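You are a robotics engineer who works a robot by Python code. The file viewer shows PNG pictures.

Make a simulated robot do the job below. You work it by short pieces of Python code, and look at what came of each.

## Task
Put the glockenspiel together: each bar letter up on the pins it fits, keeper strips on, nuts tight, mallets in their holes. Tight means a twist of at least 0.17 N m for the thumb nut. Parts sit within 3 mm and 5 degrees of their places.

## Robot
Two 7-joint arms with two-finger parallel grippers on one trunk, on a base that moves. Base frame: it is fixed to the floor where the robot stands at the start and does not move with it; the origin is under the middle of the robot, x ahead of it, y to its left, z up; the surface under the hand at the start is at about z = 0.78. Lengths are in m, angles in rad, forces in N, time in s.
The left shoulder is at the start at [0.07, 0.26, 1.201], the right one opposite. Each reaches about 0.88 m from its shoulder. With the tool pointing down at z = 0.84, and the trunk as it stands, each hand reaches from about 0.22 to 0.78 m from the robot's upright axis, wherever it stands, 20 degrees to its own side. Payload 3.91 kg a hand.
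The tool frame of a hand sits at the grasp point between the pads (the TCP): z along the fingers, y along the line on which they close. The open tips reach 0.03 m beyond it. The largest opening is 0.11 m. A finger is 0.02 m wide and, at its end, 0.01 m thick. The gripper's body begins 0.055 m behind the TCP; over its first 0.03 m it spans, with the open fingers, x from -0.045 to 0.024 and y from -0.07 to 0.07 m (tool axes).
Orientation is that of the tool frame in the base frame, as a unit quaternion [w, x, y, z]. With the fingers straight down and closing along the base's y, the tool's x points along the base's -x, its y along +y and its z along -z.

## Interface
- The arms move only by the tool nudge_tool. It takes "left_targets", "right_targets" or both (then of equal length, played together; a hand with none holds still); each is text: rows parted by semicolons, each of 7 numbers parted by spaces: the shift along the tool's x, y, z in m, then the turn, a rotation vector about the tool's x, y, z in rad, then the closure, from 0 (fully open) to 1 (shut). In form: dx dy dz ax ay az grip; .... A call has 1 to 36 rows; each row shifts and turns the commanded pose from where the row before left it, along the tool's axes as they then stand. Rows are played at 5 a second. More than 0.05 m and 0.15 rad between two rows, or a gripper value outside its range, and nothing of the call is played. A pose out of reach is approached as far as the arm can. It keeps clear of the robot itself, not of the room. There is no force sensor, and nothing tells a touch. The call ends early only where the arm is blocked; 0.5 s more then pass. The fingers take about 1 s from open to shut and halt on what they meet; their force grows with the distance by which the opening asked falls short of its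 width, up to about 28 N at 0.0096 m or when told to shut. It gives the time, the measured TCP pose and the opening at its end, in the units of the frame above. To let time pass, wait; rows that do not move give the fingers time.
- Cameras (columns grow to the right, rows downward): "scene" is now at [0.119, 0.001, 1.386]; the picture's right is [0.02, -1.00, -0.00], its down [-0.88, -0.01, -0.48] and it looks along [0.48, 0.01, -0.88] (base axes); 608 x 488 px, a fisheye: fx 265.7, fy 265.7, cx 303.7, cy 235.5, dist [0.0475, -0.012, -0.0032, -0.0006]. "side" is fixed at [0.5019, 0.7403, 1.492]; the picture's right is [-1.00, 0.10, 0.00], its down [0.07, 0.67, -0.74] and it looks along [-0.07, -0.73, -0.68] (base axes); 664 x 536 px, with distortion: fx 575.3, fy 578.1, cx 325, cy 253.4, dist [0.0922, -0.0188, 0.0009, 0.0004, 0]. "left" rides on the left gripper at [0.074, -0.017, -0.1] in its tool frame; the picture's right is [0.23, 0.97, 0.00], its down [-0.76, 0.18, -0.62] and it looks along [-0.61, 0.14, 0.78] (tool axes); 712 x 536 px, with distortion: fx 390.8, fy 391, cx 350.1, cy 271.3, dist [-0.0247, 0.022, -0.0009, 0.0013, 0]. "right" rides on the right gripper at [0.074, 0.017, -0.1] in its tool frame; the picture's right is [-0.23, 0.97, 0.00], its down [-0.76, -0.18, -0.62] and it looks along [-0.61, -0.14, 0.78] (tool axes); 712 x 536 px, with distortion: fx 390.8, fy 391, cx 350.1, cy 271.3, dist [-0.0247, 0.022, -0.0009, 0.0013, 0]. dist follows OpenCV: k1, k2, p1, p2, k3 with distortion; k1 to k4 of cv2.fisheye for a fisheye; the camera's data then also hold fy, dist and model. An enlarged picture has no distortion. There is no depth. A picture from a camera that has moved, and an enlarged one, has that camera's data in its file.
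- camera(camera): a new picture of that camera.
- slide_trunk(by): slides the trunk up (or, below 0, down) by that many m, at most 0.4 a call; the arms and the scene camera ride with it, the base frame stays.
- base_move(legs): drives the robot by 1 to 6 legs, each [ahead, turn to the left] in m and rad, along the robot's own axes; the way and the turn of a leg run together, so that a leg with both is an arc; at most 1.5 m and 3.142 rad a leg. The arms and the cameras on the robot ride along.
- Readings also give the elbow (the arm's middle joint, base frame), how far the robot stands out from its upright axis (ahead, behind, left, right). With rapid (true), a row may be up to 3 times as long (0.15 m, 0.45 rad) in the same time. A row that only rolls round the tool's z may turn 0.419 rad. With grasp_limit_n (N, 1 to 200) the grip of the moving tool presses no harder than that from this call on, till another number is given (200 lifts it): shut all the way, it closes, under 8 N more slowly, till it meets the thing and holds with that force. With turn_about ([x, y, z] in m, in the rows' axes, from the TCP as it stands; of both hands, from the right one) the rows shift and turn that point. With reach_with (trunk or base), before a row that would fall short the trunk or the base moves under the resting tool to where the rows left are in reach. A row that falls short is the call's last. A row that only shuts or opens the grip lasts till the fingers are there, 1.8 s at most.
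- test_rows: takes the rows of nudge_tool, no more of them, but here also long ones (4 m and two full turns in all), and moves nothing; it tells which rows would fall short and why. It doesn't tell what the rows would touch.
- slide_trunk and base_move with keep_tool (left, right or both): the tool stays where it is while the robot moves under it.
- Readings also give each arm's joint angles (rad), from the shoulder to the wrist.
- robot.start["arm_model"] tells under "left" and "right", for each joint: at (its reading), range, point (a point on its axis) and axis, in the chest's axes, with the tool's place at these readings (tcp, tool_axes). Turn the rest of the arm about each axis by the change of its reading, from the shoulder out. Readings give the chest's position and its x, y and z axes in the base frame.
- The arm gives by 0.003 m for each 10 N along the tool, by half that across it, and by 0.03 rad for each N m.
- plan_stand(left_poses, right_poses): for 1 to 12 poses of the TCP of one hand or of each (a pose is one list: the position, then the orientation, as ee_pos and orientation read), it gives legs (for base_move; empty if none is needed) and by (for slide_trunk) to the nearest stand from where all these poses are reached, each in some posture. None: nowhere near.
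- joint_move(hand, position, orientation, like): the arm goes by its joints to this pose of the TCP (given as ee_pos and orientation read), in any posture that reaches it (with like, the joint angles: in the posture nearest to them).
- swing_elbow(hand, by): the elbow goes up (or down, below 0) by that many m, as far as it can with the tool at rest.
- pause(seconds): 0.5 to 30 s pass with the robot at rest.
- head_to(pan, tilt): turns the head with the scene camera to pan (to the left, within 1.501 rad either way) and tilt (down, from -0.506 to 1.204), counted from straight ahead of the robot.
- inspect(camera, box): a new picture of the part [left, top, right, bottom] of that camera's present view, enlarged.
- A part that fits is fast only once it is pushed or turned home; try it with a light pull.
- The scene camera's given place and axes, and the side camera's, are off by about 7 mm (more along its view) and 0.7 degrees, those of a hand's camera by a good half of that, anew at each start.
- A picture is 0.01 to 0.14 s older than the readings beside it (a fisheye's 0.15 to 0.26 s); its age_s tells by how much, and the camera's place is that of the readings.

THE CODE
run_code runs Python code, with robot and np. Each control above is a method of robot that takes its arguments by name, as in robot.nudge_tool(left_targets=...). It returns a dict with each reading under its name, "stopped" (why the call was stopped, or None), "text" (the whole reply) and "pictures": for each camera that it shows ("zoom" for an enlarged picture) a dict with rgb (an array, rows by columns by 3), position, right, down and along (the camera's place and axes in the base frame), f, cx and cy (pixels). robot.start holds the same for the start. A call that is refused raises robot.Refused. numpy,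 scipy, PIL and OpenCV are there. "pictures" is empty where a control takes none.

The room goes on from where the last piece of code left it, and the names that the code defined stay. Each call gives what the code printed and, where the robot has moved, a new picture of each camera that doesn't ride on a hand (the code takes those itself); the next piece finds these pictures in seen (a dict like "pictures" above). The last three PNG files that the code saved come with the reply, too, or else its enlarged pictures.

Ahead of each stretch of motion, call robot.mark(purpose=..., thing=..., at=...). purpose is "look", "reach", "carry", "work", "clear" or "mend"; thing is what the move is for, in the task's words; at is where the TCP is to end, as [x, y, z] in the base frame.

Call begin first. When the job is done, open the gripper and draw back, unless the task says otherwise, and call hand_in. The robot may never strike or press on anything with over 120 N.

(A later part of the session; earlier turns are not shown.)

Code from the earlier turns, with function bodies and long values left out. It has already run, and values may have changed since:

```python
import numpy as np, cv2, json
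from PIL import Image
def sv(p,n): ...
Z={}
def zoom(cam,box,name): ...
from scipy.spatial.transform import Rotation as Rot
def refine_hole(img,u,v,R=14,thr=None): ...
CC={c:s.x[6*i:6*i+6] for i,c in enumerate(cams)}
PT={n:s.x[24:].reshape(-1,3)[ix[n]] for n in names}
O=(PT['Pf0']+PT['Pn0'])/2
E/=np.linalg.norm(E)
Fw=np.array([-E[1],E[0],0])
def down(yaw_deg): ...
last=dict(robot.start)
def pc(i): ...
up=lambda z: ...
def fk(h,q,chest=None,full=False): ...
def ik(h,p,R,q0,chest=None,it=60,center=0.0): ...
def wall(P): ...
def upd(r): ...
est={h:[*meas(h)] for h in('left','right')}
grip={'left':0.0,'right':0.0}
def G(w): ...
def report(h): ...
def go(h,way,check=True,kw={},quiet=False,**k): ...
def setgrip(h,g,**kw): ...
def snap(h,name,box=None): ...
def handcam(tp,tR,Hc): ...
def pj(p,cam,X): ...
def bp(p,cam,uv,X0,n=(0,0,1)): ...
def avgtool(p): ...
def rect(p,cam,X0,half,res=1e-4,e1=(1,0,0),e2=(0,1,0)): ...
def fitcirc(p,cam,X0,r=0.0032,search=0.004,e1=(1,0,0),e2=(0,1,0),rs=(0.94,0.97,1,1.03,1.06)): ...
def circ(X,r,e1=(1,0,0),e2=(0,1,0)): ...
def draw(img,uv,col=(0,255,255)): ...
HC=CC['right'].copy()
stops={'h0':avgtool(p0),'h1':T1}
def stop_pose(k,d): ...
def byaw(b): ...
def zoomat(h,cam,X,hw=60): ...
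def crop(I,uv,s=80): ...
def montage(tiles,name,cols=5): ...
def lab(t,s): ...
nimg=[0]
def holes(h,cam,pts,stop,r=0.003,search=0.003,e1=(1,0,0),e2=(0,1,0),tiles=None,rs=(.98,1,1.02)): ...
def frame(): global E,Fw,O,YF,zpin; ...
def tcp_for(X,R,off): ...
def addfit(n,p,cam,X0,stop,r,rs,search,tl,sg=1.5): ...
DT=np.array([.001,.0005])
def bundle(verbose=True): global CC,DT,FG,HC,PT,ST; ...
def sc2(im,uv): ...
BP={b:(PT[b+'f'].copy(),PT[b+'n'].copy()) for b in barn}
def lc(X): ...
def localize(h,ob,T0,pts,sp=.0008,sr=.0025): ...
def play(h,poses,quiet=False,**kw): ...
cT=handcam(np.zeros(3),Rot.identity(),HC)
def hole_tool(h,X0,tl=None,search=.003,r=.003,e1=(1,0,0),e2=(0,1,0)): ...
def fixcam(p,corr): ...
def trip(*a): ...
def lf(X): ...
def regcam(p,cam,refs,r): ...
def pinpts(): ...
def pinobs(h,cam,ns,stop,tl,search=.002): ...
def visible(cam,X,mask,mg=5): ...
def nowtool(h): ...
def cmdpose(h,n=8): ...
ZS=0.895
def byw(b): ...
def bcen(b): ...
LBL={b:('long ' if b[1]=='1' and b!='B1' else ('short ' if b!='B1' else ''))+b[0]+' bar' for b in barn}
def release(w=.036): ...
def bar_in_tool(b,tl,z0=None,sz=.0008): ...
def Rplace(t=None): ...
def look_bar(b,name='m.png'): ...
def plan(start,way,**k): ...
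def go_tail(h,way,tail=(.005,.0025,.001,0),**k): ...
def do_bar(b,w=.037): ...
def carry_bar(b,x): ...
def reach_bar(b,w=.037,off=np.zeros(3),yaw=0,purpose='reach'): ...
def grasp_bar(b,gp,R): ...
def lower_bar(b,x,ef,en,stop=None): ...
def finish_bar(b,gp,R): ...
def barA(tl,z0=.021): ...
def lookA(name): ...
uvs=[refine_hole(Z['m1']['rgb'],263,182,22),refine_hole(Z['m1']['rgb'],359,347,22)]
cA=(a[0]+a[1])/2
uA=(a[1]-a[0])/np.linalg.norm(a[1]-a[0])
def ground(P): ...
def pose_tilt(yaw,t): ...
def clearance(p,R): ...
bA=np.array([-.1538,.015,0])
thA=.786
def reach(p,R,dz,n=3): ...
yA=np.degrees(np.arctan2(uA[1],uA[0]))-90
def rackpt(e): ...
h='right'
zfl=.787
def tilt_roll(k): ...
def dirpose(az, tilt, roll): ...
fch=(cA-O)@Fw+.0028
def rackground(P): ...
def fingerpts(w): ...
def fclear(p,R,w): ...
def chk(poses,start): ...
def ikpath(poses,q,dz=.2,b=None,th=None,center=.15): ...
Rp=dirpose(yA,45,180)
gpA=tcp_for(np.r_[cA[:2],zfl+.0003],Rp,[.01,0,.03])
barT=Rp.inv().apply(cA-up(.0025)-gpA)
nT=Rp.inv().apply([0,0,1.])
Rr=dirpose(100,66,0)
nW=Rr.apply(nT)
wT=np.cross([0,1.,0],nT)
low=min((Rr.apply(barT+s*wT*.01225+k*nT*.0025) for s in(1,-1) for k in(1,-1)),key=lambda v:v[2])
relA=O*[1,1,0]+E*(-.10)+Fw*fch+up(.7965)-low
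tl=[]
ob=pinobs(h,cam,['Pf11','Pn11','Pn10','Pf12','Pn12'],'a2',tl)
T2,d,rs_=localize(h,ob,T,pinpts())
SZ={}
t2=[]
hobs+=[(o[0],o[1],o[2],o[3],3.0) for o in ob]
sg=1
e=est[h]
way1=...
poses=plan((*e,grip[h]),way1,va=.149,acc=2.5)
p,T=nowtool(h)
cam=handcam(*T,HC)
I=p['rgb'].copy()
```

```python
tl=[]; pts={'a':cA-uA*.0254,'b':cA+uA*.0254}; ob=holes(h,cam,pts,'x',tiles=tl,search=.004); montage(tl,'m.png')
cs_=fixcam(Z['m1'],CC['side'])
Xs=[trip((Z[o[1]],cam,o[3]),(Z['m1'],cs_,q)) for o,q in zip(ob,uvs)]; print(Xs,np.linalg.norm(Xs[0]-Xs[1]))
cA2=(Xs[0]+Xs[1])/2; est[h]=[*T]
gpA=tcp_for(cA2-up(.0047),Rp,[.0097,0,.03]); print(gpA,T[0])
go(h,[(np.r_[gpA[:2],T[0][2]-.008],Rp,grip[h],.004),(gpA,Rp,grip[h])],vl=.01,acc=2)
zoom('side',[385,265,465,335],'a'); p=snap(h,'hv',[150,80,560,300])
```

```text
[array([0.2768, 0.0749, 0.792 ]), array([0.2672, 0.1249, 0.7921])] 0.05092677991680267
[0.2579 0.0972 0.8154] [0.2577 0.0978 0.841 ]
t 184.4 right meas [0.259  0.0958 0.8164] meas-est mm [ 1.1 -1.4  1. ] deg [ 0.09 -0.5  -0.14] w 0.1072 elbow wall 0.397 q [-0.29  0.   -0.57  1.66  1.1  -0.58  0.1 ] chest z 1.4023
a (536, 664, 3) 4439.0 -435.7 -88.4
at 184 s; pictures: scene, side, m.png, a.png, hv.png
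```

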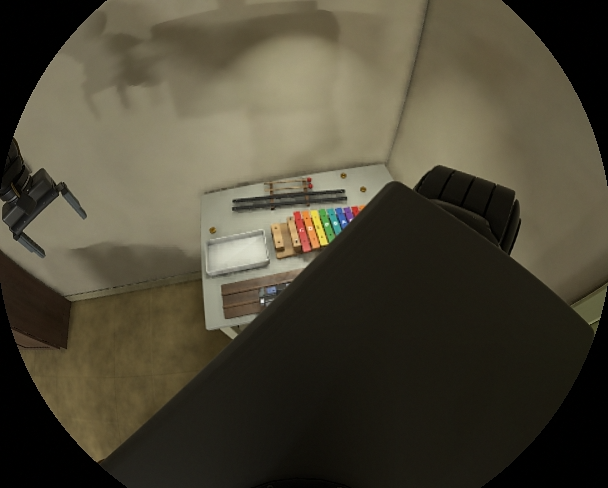

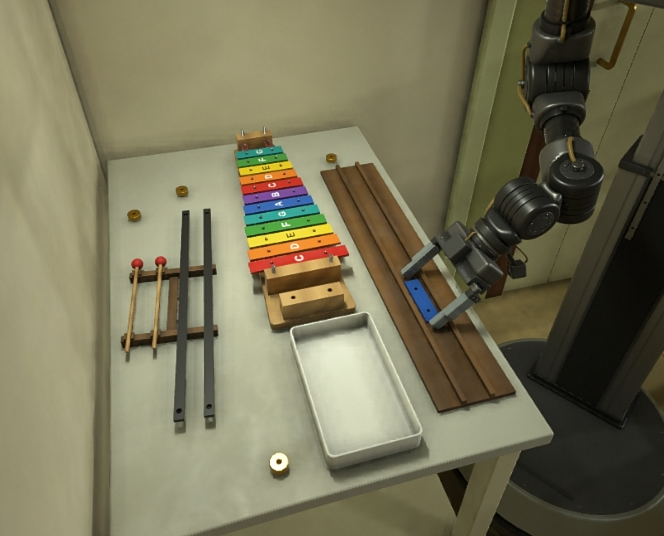

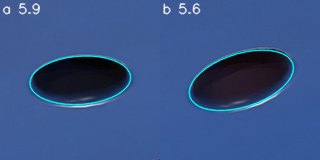

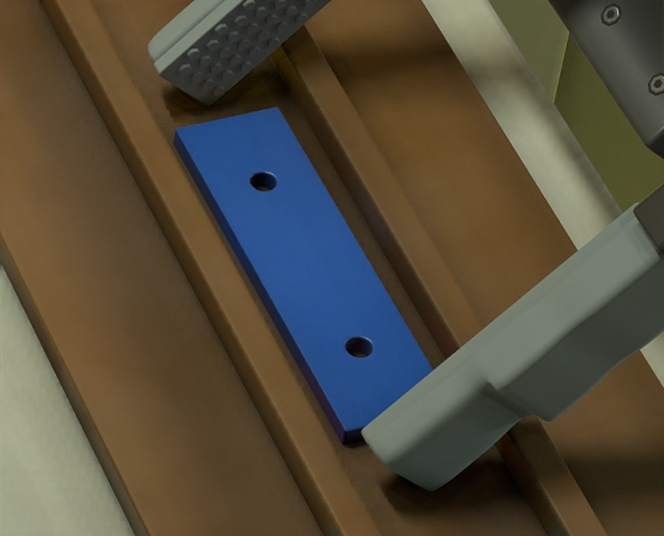

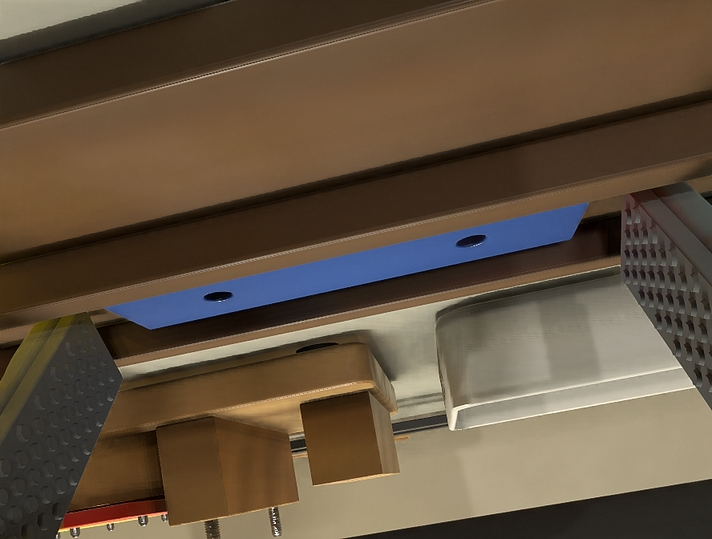

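```python
p=Z['hv']; T=avgtool(p); ob=[('x','hv','a',np.array([218.,296.3]),1.),('x','hv','b',np.array([471.,241.]),1.)]
T,d,rs_=localize(h,ob,T,{'a':Xs[0],'b':Xs[1]}); print(d*1e3,rs_); cor=T[0]+T[1].apply([.0097,0,.03]); print('corner - bar top centre',lf(cor-cA2))
est[h]=[*T]; dz=(cor-cA2)[2]+.0049
rows=[(T[0]-up(max(dz,0)),T[1],grip[h])] if dz>.0003 else []
q=rows[0][0] if rows else T[0]
play(h,rows+[(q,T[1],1.0),(q,T[1],1.0)],grasp_limit_n=14)
p=snap(h,'hv',[150,80,560,300]); zoom('side',[385,265,465,335],'a')
```

```text
[-0.5596  0.9634 -0.4521  0.1255  0.1679  0.126 ] [0.2 0.5]
corner - bar top centre [ 0.1  0.3 -4.4]
t 185.9 right meas [0.258  0.0972 0.8159] meas-est mm [-0.   0.   0.8] deg [-0.1  -0.06 -0.16] w 0.0927 elbow wall 0.397 q [-0.29  0.   -0.57  1.66  1.11 -0.58  0.1 ] chest z 1.4023
a (536, 664, 3) 4439.0 -435.7 -88.4
at 186 s; pictures: scene, side, hv.png, a.png
```

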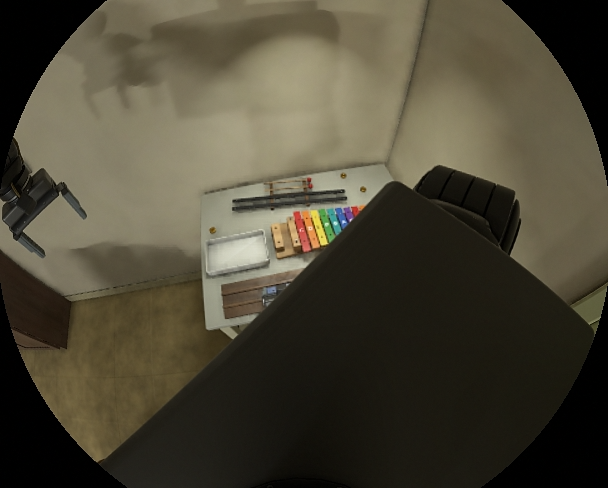

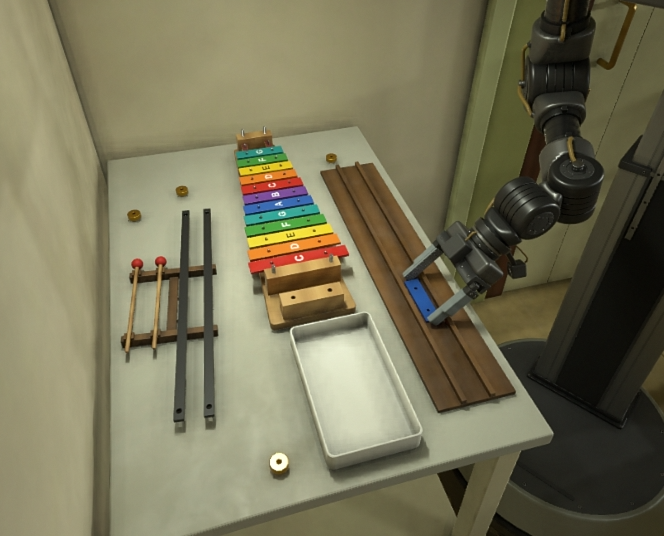

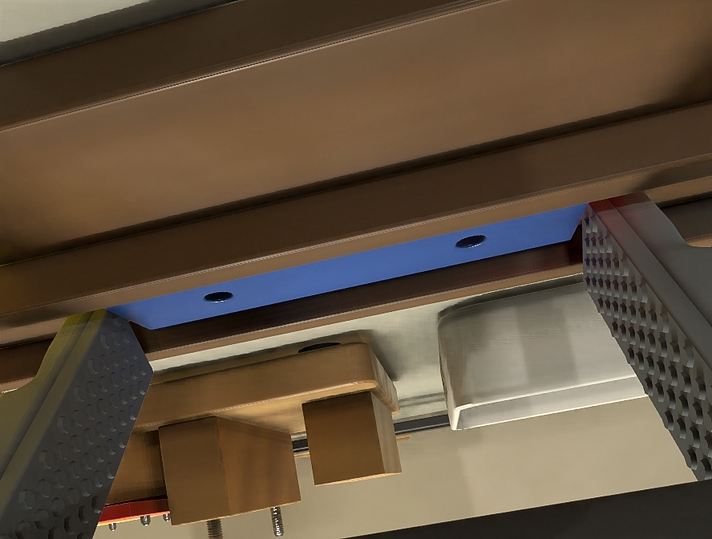

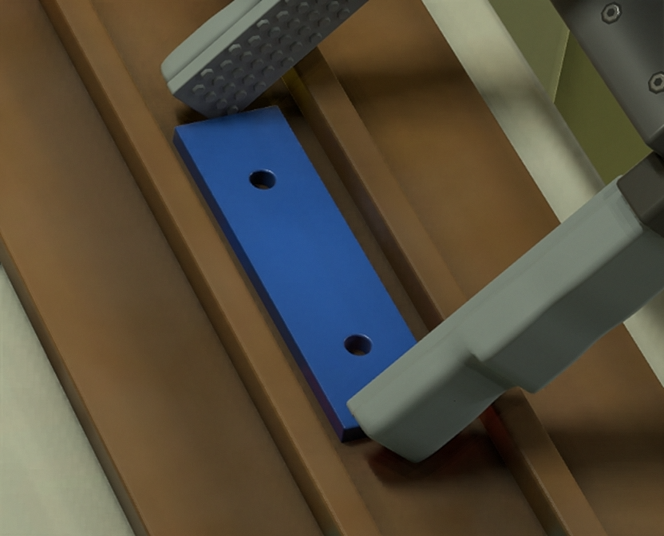

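```python
e=est[h]; barT=e[1].inv().apply(cA2-up(.0025)-e[0]); barT[1]=0; nT=e[1].inv().apply([0,0,1.]); wT=np.cross([0,1.,0],nT); wT/=np.linalg.norm(wT)
go(h,[(e[0]+up(.016),e[1],1.)],vl=.004,acc=2)
p=snap(h,'hv',[150,80,560,300]); I=p['rgb'].copy()
for s in(1,-1): draw(I,pj(p,cT,circ(barT+nT*.0025+[0,s*.0254,0],.003,(0,1,0),wT)))
Image.fromarray(I).save('hv.png')
low=min((Rr.apply(barT+s*wT*.01225+k*nT*.0025) for s in(1,-1) for k in(1,-1)),key=lambda v:v[2]); relA=O*[1,1,0]+E*(-.10)+Fw*fch+up(.7965)-low
e=est[h]; flip=[(e[0]+up(.012),e[1],1.,.01)]+[(gpA+(relA-gpA)*s+up(z),dirpose(yA+(100-yA)*s,45+21*s*s,180*(1-s)),1.,.03) for s,z in((.3,.058),(.68,.066))]+[(relA+up(.022),Rr,1.,.01),(relA+up(.006),Rr,1.)]
b_=plan((*e,1.),flip,va=.149); print(len(b_),chk(b_,e)); print(np.round([fclear(p,R,.092) for p,R,g in b_],3)); print(np.round([clearance(p,R) for p,R,g in b_],3))
```

```text
t 187.5 right meas [0.259  0.0973 0.8306] meas-est mm [ 1.   0.1 -0.5] deg [-0.17  0.19 -0.05] w 0.0927 elbow wall 0.398 q [-0.3  -0.   -0.57  1.72  1.14 -0.6   0.03] chest z 1.4022
33 every row is in reach
[0.023 0.028 0.025 0.019 0.017 0.016 0.018 0.021 0.022 0.026 0.024 0.024 0.019 0.015 0.016 0.017 0.017 0.021 0.027 0.028 0.026 0.027 0.02  0.018 0.023 0.025
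 0.025 0.025 0.025 0.026 0.026 0.017 0.01 ]
[0.079 0.082 0.077 0.085 0.094 0.103 0.112 0.121 0.129 0.106 0.098 0.102 0.09  0.077 0.068 0.052 0.054 0.057 0.06  0.061 0.045 0.045 0.038 0.031 0.025 0.021
 0.018 0.016 0.016 0.033 0.034 0.026 0.019]
at 188 s; pictures: scene, side, hv.png
```

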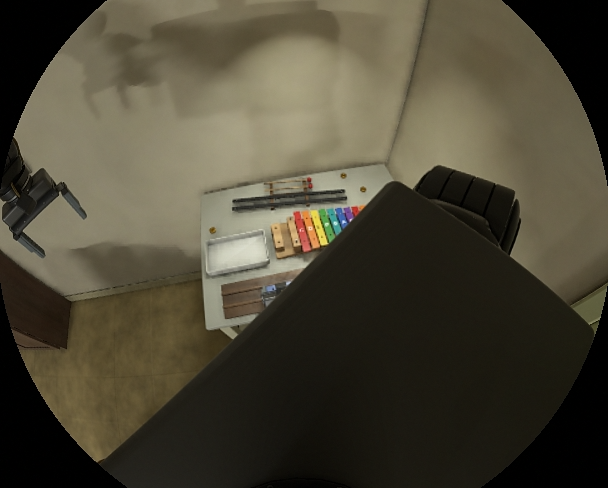

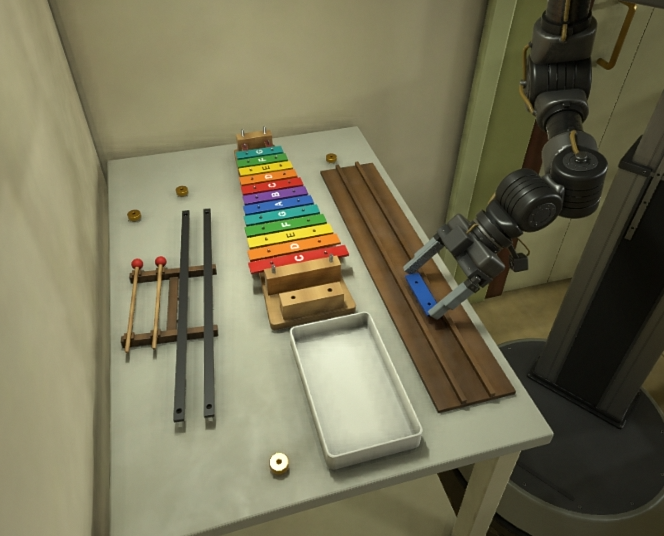

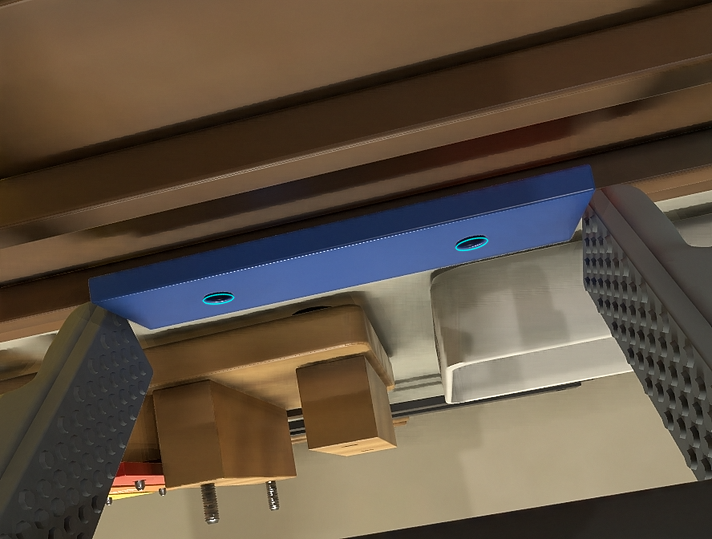

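```python
robot.mark(purpose='mend',thing=LBL['A2'],at=list(relA))
play(h,b_)
p=snap(h,'hv',[150,80,560,300]); I=p['rgb'].copy()
for s in(1,-1): draw(I,pj(p,cT,circ(barT+nT*.0025+[0,s*.0254,0],.003,(0,1,0),wT)))
Image.fromarray(I).save('hv.png'); zoom('side',[375,235,495,335],'a'); T=avgtool(p); print(T[0]-relA)
```

```text
t 194.5 right meas [0.2836 0.0594 0.8188] meas-est mm [1.4 0.7 0.1] deg [-0.3   0.43  0.16] w 0.0927 elbow wall 0.228 q [ 0.14  0.92 -1.34  1.45  0.27  0.43 -2.52] chest z 1.4019
a (536, 664, 3) 3109.1 -258.5 98.7
[ 0.0012 -0.      0.0049]
at 195 s; pictures: scene, side, hv.png, a.png
```

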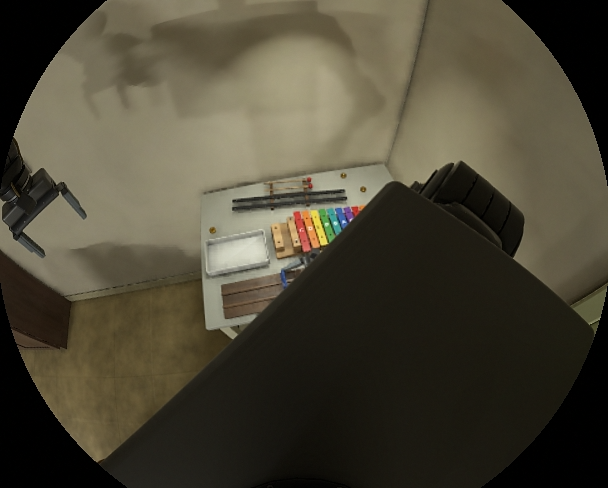

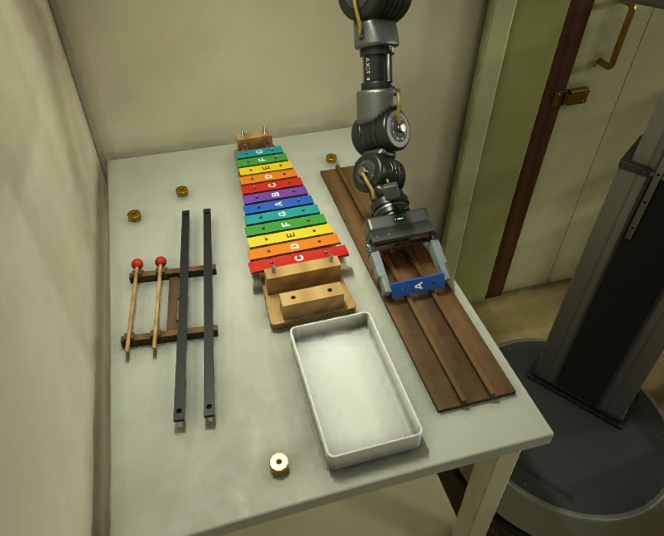

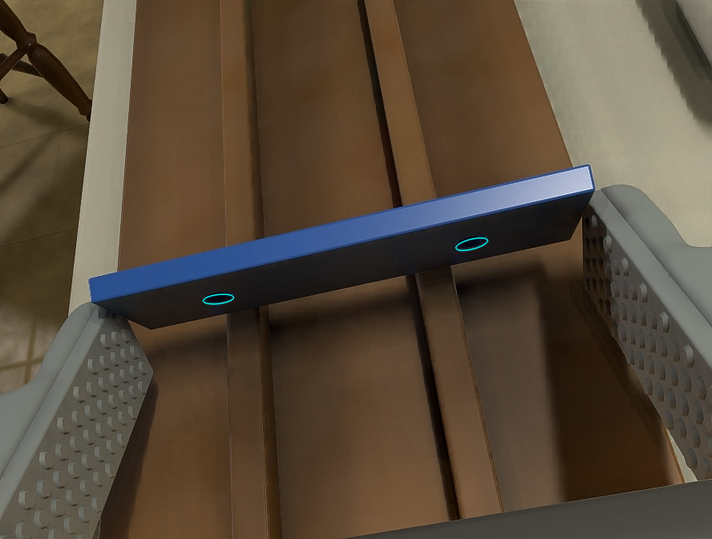

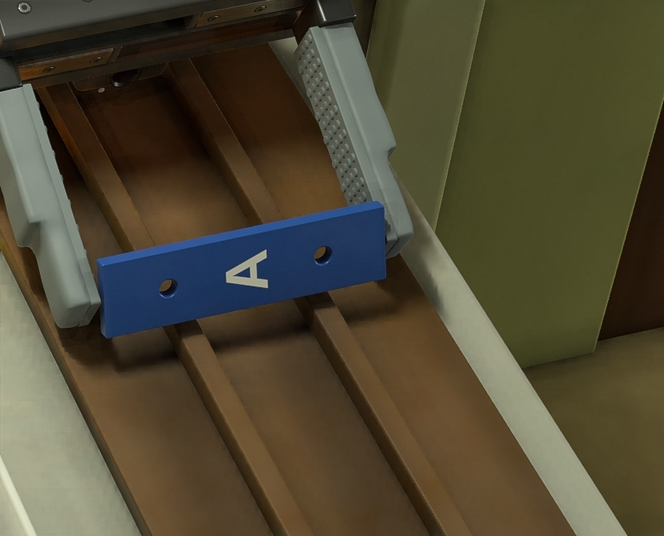

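```python
est[h]=[*T]; q=np.r_[T[0][:2],relA[2]-.0003]
play(h,[((T[0]+q)/2,T[1],1.),(q,T[1],1.)],quiet=True); setgrip(h,G(.108))
zoom('side',[375,235,495,335],'a'); p=snap(h,'hv',[0,0,712,536])
```

```text
t 195.9 right meas [0.2838 0.0596 0.8127] meas-est mm [0.4 1.  0.3] deg [-0.23 -0.08 -0.11] w 0.1083 elbow wall 0.230 q [ 0.14  0.9  -1.34  1.43  0.27  0.43 -2.52] chest z 1.4019
a (536, 664, 3) 3109.1 -258.5 98.7
at 196 s; pictures: scene, side, a.png, hv.png
```

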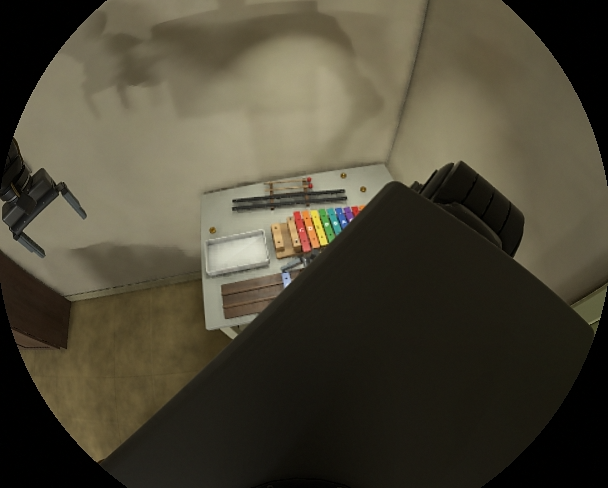

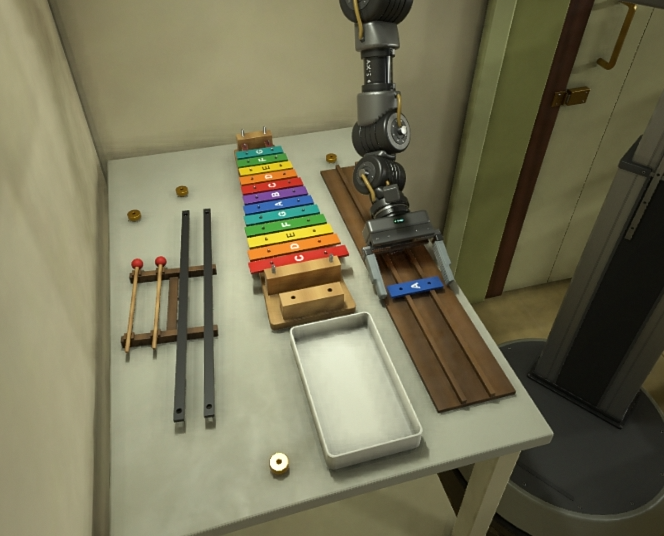

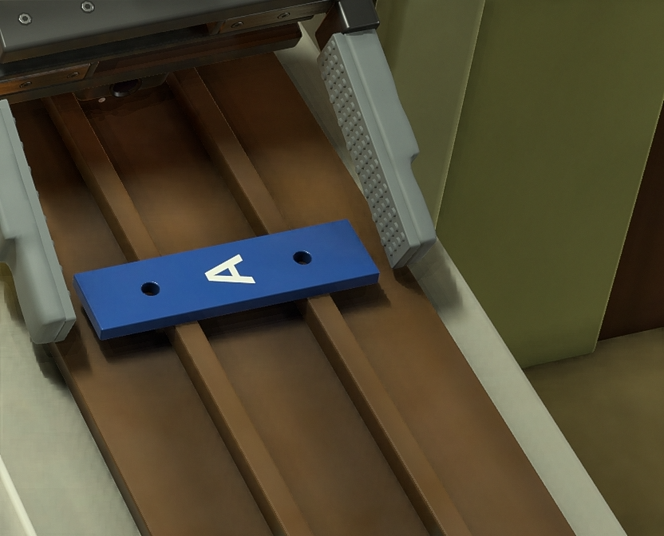

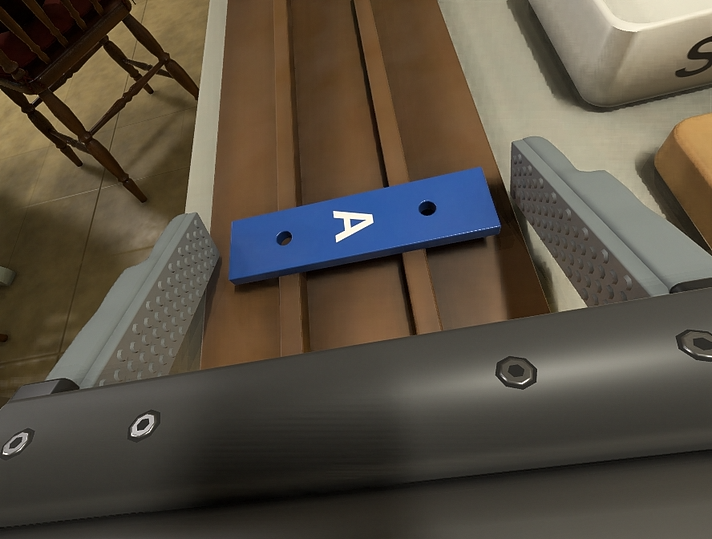

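```python
zb=PT['A1f'][2]; cs_=fixcam(Z['a'],CC['side']); BP['A2']=tuple(bp(Z['a'],cs_,refine_hole(Z['a']['rgb'],*q,16),[0,0,zb]) for q in [(150,289),(303,258)]); print(BP['A2'],byw('A2'))
b='A2'; R=down(byw(b)+90); gp=bcen(b)+up(.03-.010); e=est[h]
robot.mark(purpose='mend',thing=LBL[b],at=list(gp))
wy=[((e[0]+gp)/2+up(.014),pose_tilt(280,35),grip[h],.03),(gp+up(.012),R,grip[h])]
ps=plan((*e,grip[h]),wy); print(np.round([fclear(p,R_,.108) for p,R_,g in ps],3)); go(h,wy)
p,T=nowtool(h); cam=handcam(*T,HC); tl=[]; pts={'A2f':BP[b][0],'A2n':BP[b][1]}
ob=holes(h,cam,pts,'x',tiles=tl,search=.003); T,d,rs_=localize(h,ob,T,pts); est[h]=[*T]; print(d*1e3,rs_,T[1].inv().apply(bcen(b)-T[0]))
go(h,[(np.r_[gp[:2],T[0][2]-.005],R,grip[h],.003),(gp,R,grip[h])],vl=.012,acc=2,quiet=True); play(h,[(gp,R,1.),(gp,R,1.)])
x,_,c=barA([],.02); print(x*1e3,c); assert abs(x[2]-.02)<.002 and last['right_grip_width']>.088
R=down(YF+90); hov=tcp_for(pc(12)+up(DT[0]+.0105),R,x[:3]); e=est[h]
robot.mark(purpose='carry',thing=LBL['A2'],at=list(hov-up(.014)))
slow=[(e[0]+up(z),e[1],1.) for z in(.001,.003,.006,.010,.014,.018)]
rest=plan((slow[-1][0],e[1],1.),[(e[0]+up(.028)+E*.05,e[1],1.,.03),(np.array([.36,-.2,.866]),R,1.,.06),(np.r_[hov[:2]-Fw[:2]*.05-E[:2]*.012,.881],R,1.,.03),(np.r_[hov[:2],.881],R,1.,.01),(hov+up(.007),R,1.)],vl=.035,acc=4)
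ps=slow+rest+[(hov+up(t),R,1.) for t in(.004,.002,.0007,0)]
print(len(ps),chk(ps,e)); print([(lf(p-O*[1,1,0])[:2].round().tolist(),round(p[2]-.03,3)) for p,R_,g in ps[8:]])
```

```text
(array([0.3048, 0.0816, 0.8012]), array([0.2548, 0.0728, 0.8012])) 189.98439669444068
[0.004 0.004 0.006 0.008 0.011 0.013 0.013 0.013 0.014 0.015 0.016 0.016]
t 198.9 right meas [0.2797 0.0774 0.8352] meas-est mm [-0.1  0.2  2. ] deg [ 0.35 -0.29  0.16] w 0.1083 elbow wall 0.372 q [ 0.73  0.7  -1.48  1.77 -1.17 -0.7  -1.65] chest z 1.4026
[ 0.359   0.9153 -0.2388  0.1603  0.3323  0.8987] [0.4 0.3] [-0.0002 -0.0005  0.0335]
t 201.3 right meas [0.2794 0.077  0.821 ] meas-est mm [-0.4 -0.2 -0.2] deg [-0.26  0.22  0.16] w 0.0925 elbow wall 0.376 q [ 0.71  0.69 -1.48  1.71 -1.13 -0.69 -1.7 ] chest z 1.4026
[-0.049   0.0002 19.9982  5.8946  0.001 ] 2.6920319390409e-06
30 every row is in reach
[([-52.0, -178.0], np.float64(0.816)), ([-24.0, -176.0], np.float64(0.82)), ([9.0, -172.0], np.float64(0.822)), ([42.0, -168.0], np.float64(0.825)), ([76.0, -164.0], np.float64(0.827)), ([109.0, -160.0], np.float64(0.83)), ([142.0, -155.0], np.float64(0.832)), ([175.0, -149.0], np.float64(0.834)), ([207.0, -139.0], np.float64(0.837)), ([237.0, -124.0], np.float64(0.84)), ([266.0, -107.0], np.float64(0.842)), ([294.0, -90.0], np.float64(0.845)), ([323.0, -72.0], np.float64(0.848)), ([350.0, -53.0], np.float64(0.85)), ([365.0, -29.0], np.float64(0.851)), ([369.0, -10.0], np.float64(0.851)), ([372.0, 0.0], np.float64(0.847)), ([372.0, 0.0], np.float64(0.843)), ([372.0, 0.0], np.float64(0.84)), ([372.0, 0.0], np.float64(0.838)), ([372.0, 0.0], np.float64(0.836)), ([372.0, 0.0], np.float64(0.836))]
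at 201 s; pictures: scene, side, 776_zoom.png, 780_zoom.png, 781_zoom.png
```

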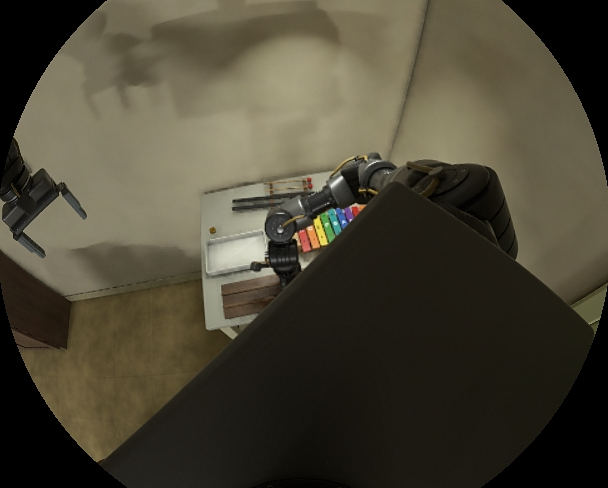

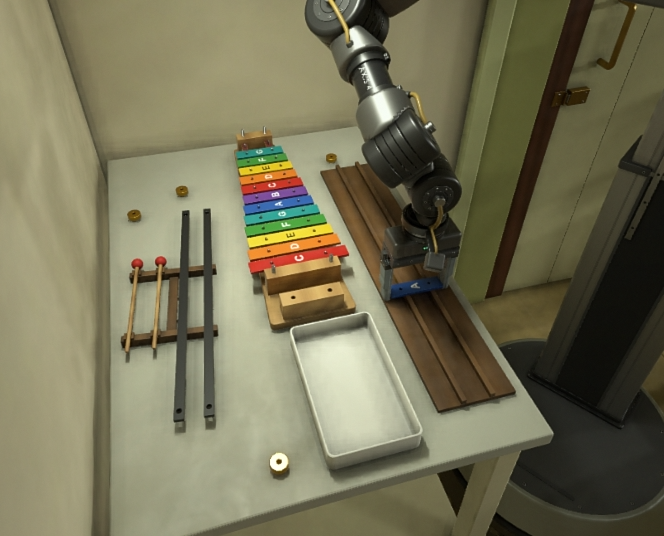

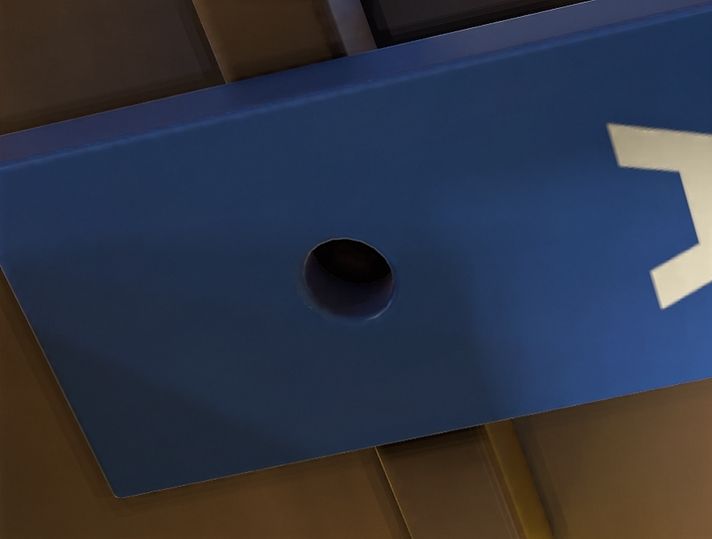

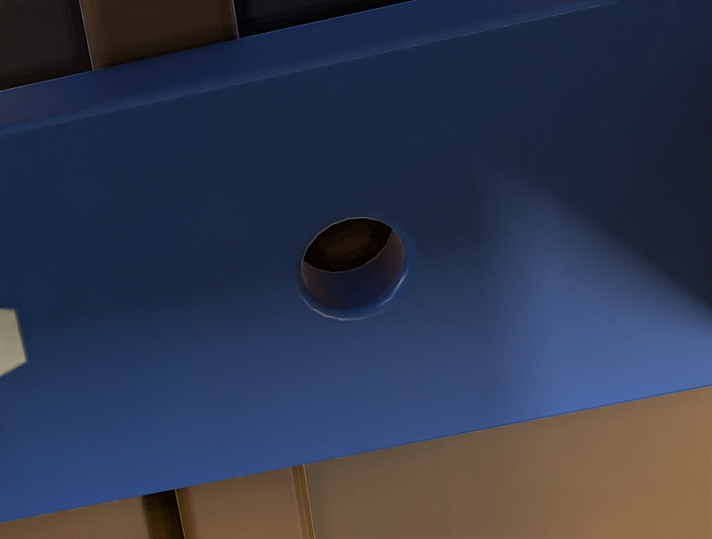

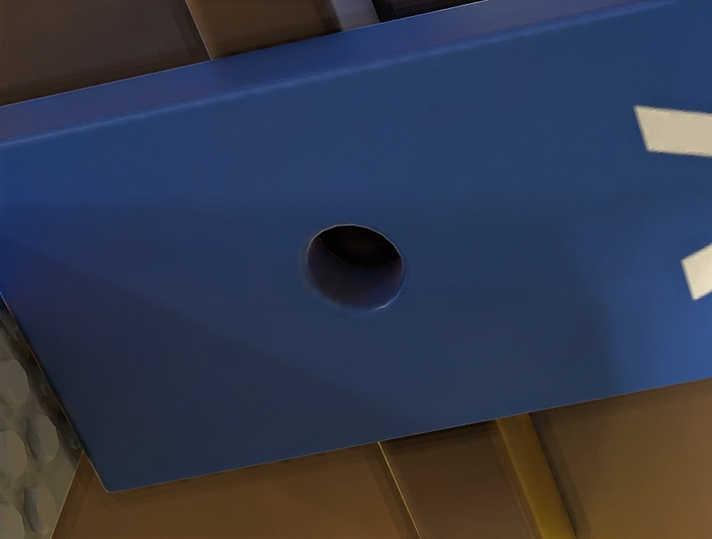

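```python
play(h,ps); assert last['right_grip_width']>.088
def lookA(name):
    p,T=nowtool(h); cam=handcam(*T,HC); tl=[]; x,(hf,hn),cost=barA(tl,.02)
    ob=pinobs(h,cam,['Pf11','Pn11','Pn10'],'a2',tl); T2,d,rs_=localize(h,ob,T,pinpts()); est[h]=[*T2]
    ef=T2[0]+T2[1].apply(hf)-PT['Pf12']-up(DT[0]); en=T2[0]+T2[1].apply(hn)-PT['Pn12']-up(DT[0])
    print(np.round(x*1e3,1),cost,np.round(d*1e3,1),rs_,'hole top - pin',lf(ef),lf(en)); montage(tl,name,5); sv(p,'hv.png'); return x,ef,en
x,ef,en=lookA('m.png')
```

```text
t 207.6 right meas [ 0.5354 -0.3453  0.8667] meas-est mm [-0.4 -1.6  1.2] deg [-0.18  0.15  0.05] w 0.0925 elbow wall 0.165 q [ 0.46  1.37 -1.43  1.07 -0.62  0.23 -2.73] chest z 1.4017
[-0.1  0.  20.2  3.9 -0.1] 0.03427763133938373 [-0.7  0.1 -0.6 -0.4  0.2 -0.1] [0.4 0.4 0.4] hole top - pin [ 0.8 -1.8  9.9] [ 0.6 -1.8 10.1]
at 208 s; pictures: scene, side, m.png, hv.png
```

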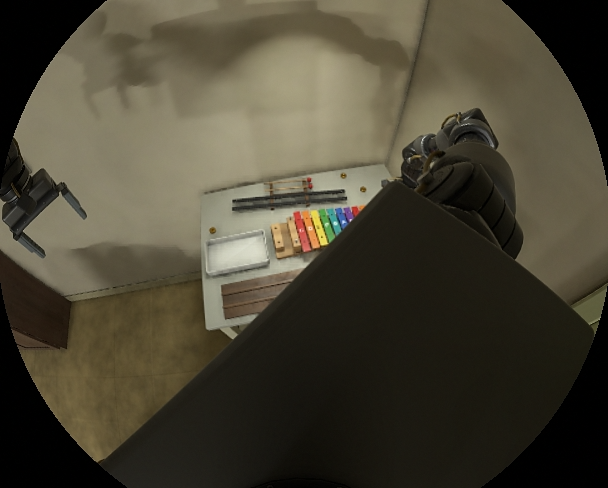

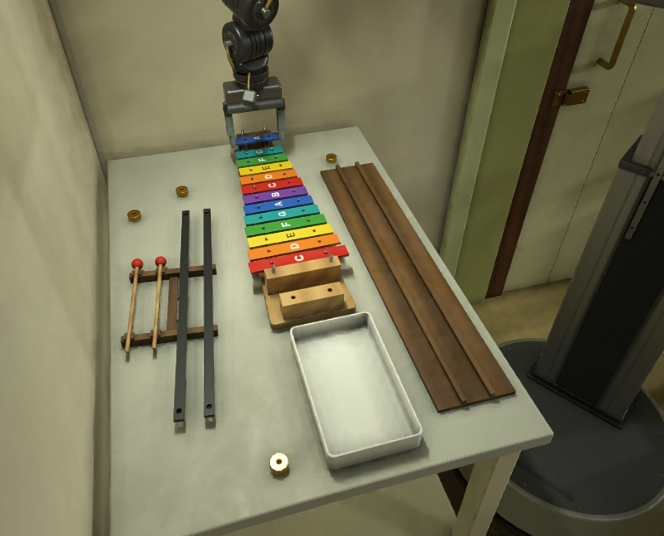

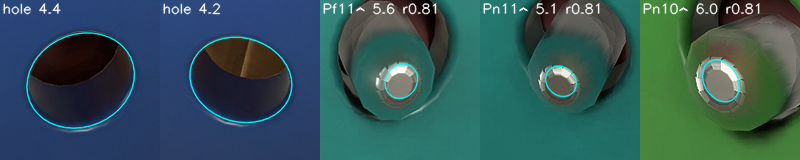

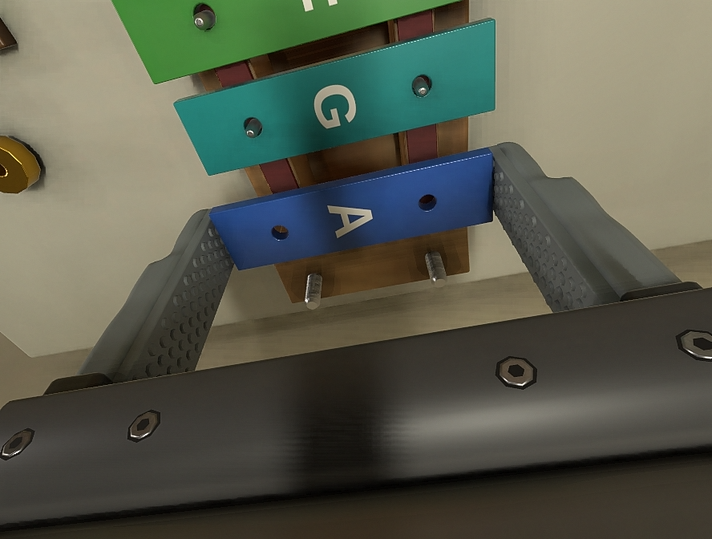

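```python
e=est[h]; m=(ef+en)/2; q=e[0]-m+up(.007); play(h,[((e[0]+q)/2-m*[.3,.3,0],e[1],1.),(q,e[1],1.)],quiet=True); x,ef,en=lookA('m.png')
e=est[h]; m=(ef+en)/2; assert np.hypot(*m[:2])<.0015
q=e[0]-m*[.8,.8,1]+up(-.0032)
go(h,[(np.r_[q[:2],e[0][2]-.001],e[1],1.,.0007),(q,e[1],1.)],vl=.004,acc=2); x,ef,en=lookA('m2.png')
```

```text
[ 0.   0.  20.   3.9  0. ] 5.317121459384472e-07 [-0.3  0.8  0.4  0.1  0.3 -0.1] [0.1 0.6 0.4] hole top - pin [-0.2 -0.7  6.2] [-0.4 -0.7  6.4]
t 209.8 right meas [ 0.5354 -0.3426  0.8528] meas-est mm [-0.4  1.1  1. ] deg [-0.01 -0.08  0.03] w 0.0925 elbow wall 0.171 q [ 0.46  1.33 -1.44  1.01 -0.61  0.25 -2.74] chest z 1.4017
[ 0.   0.  20.   3.9  0. ] 5.317121459384472e-07 [ 0.5  0.9 -0.2  1.  -0.7 -0.4] [0.6 3.1 1.1] hole top - pin [-0.5  0.7 -2.3] [-0.7  0.7 -2.1]
at 210 s; pictures: scene, side, m.png, m2.png, hv.png
```

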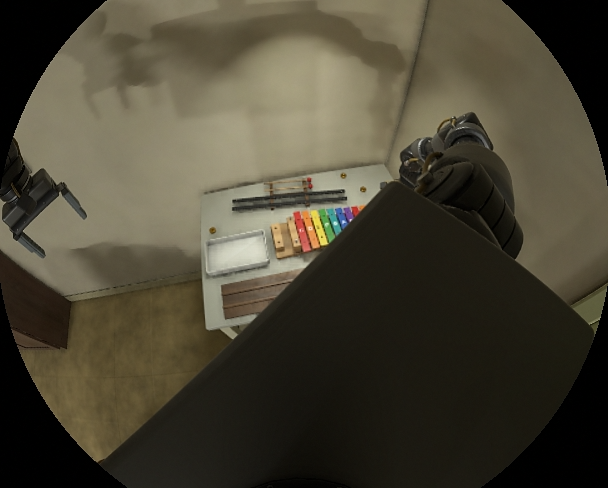

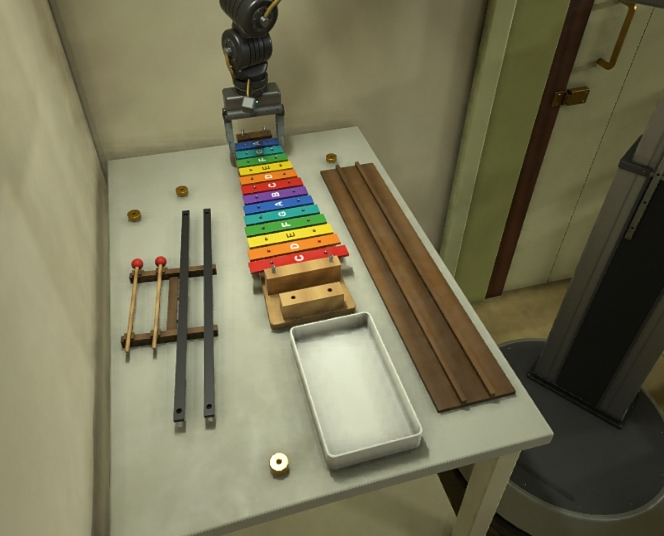

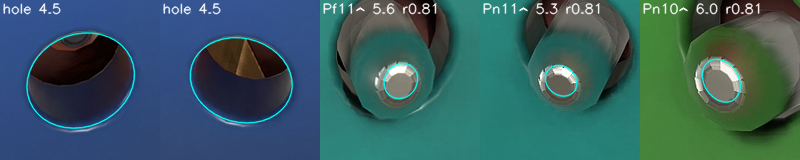

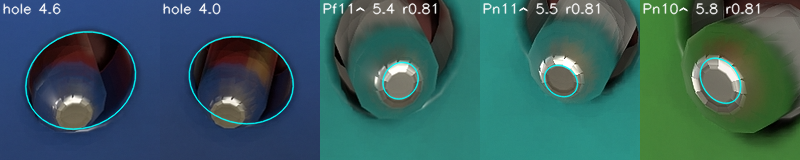

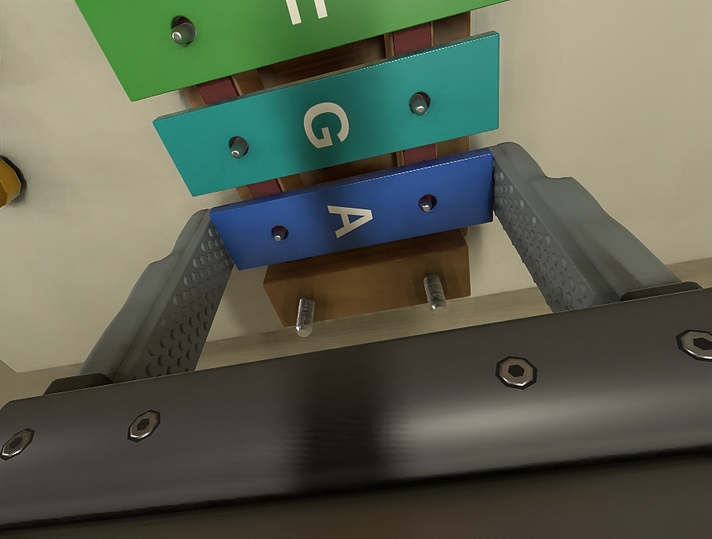

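```python
robot.mark(purpose='clear',thing='short A bar',at=list(est[h][0]+up(.06))); setgrip(h,G(.106),quiet=True)
e=est[h]; go(h,[(e[0]+up(.035),e[1],grip[h],.02),(e[0]+up(.065)-E*.06,e[1],grip[h])],vl=.04)
p=Z['hv']; cam=handcam(*avgtool(p),HC); print('chair feet',[bp(p,cam,q,[0,0,0]) for q in [(145,200),(80,165),(197,97)]])
pz=zoom('scene',[0,240,140,380],'a'); zoom('side',[165,380,225,430],'k1'); zoom('side',[115,250,235,370],'k2')
```

```text
t 211.9 right meas [ 0.5262 -0.2855  0.9195] meas-est mm [ 0.2 -1.5  1.7] deg [-0.11  0.05  0.04] w 0.1064 elbow wall 0.151 q [ 0.56  1.48 -1.35  1.38 -0.78  0.06 -2.62] chest z 1.4017
chair feet [array([-0.67  ,  0.7462, -0.    ]), array([-1.0296,  0.9409,  0.    ]), array([-0.5996,  1.2305, -0.    ])]
a (608, 608, 3) 286.0 613.3 -5.6
k1 (536, 664, 3) 6265.0 1732.3 -1356.1
k2 (536, 664, 3) 2599.9 1003.3 15.1
at 212 s; pictures: scene, side, a.png, k1.png, k2.png
```

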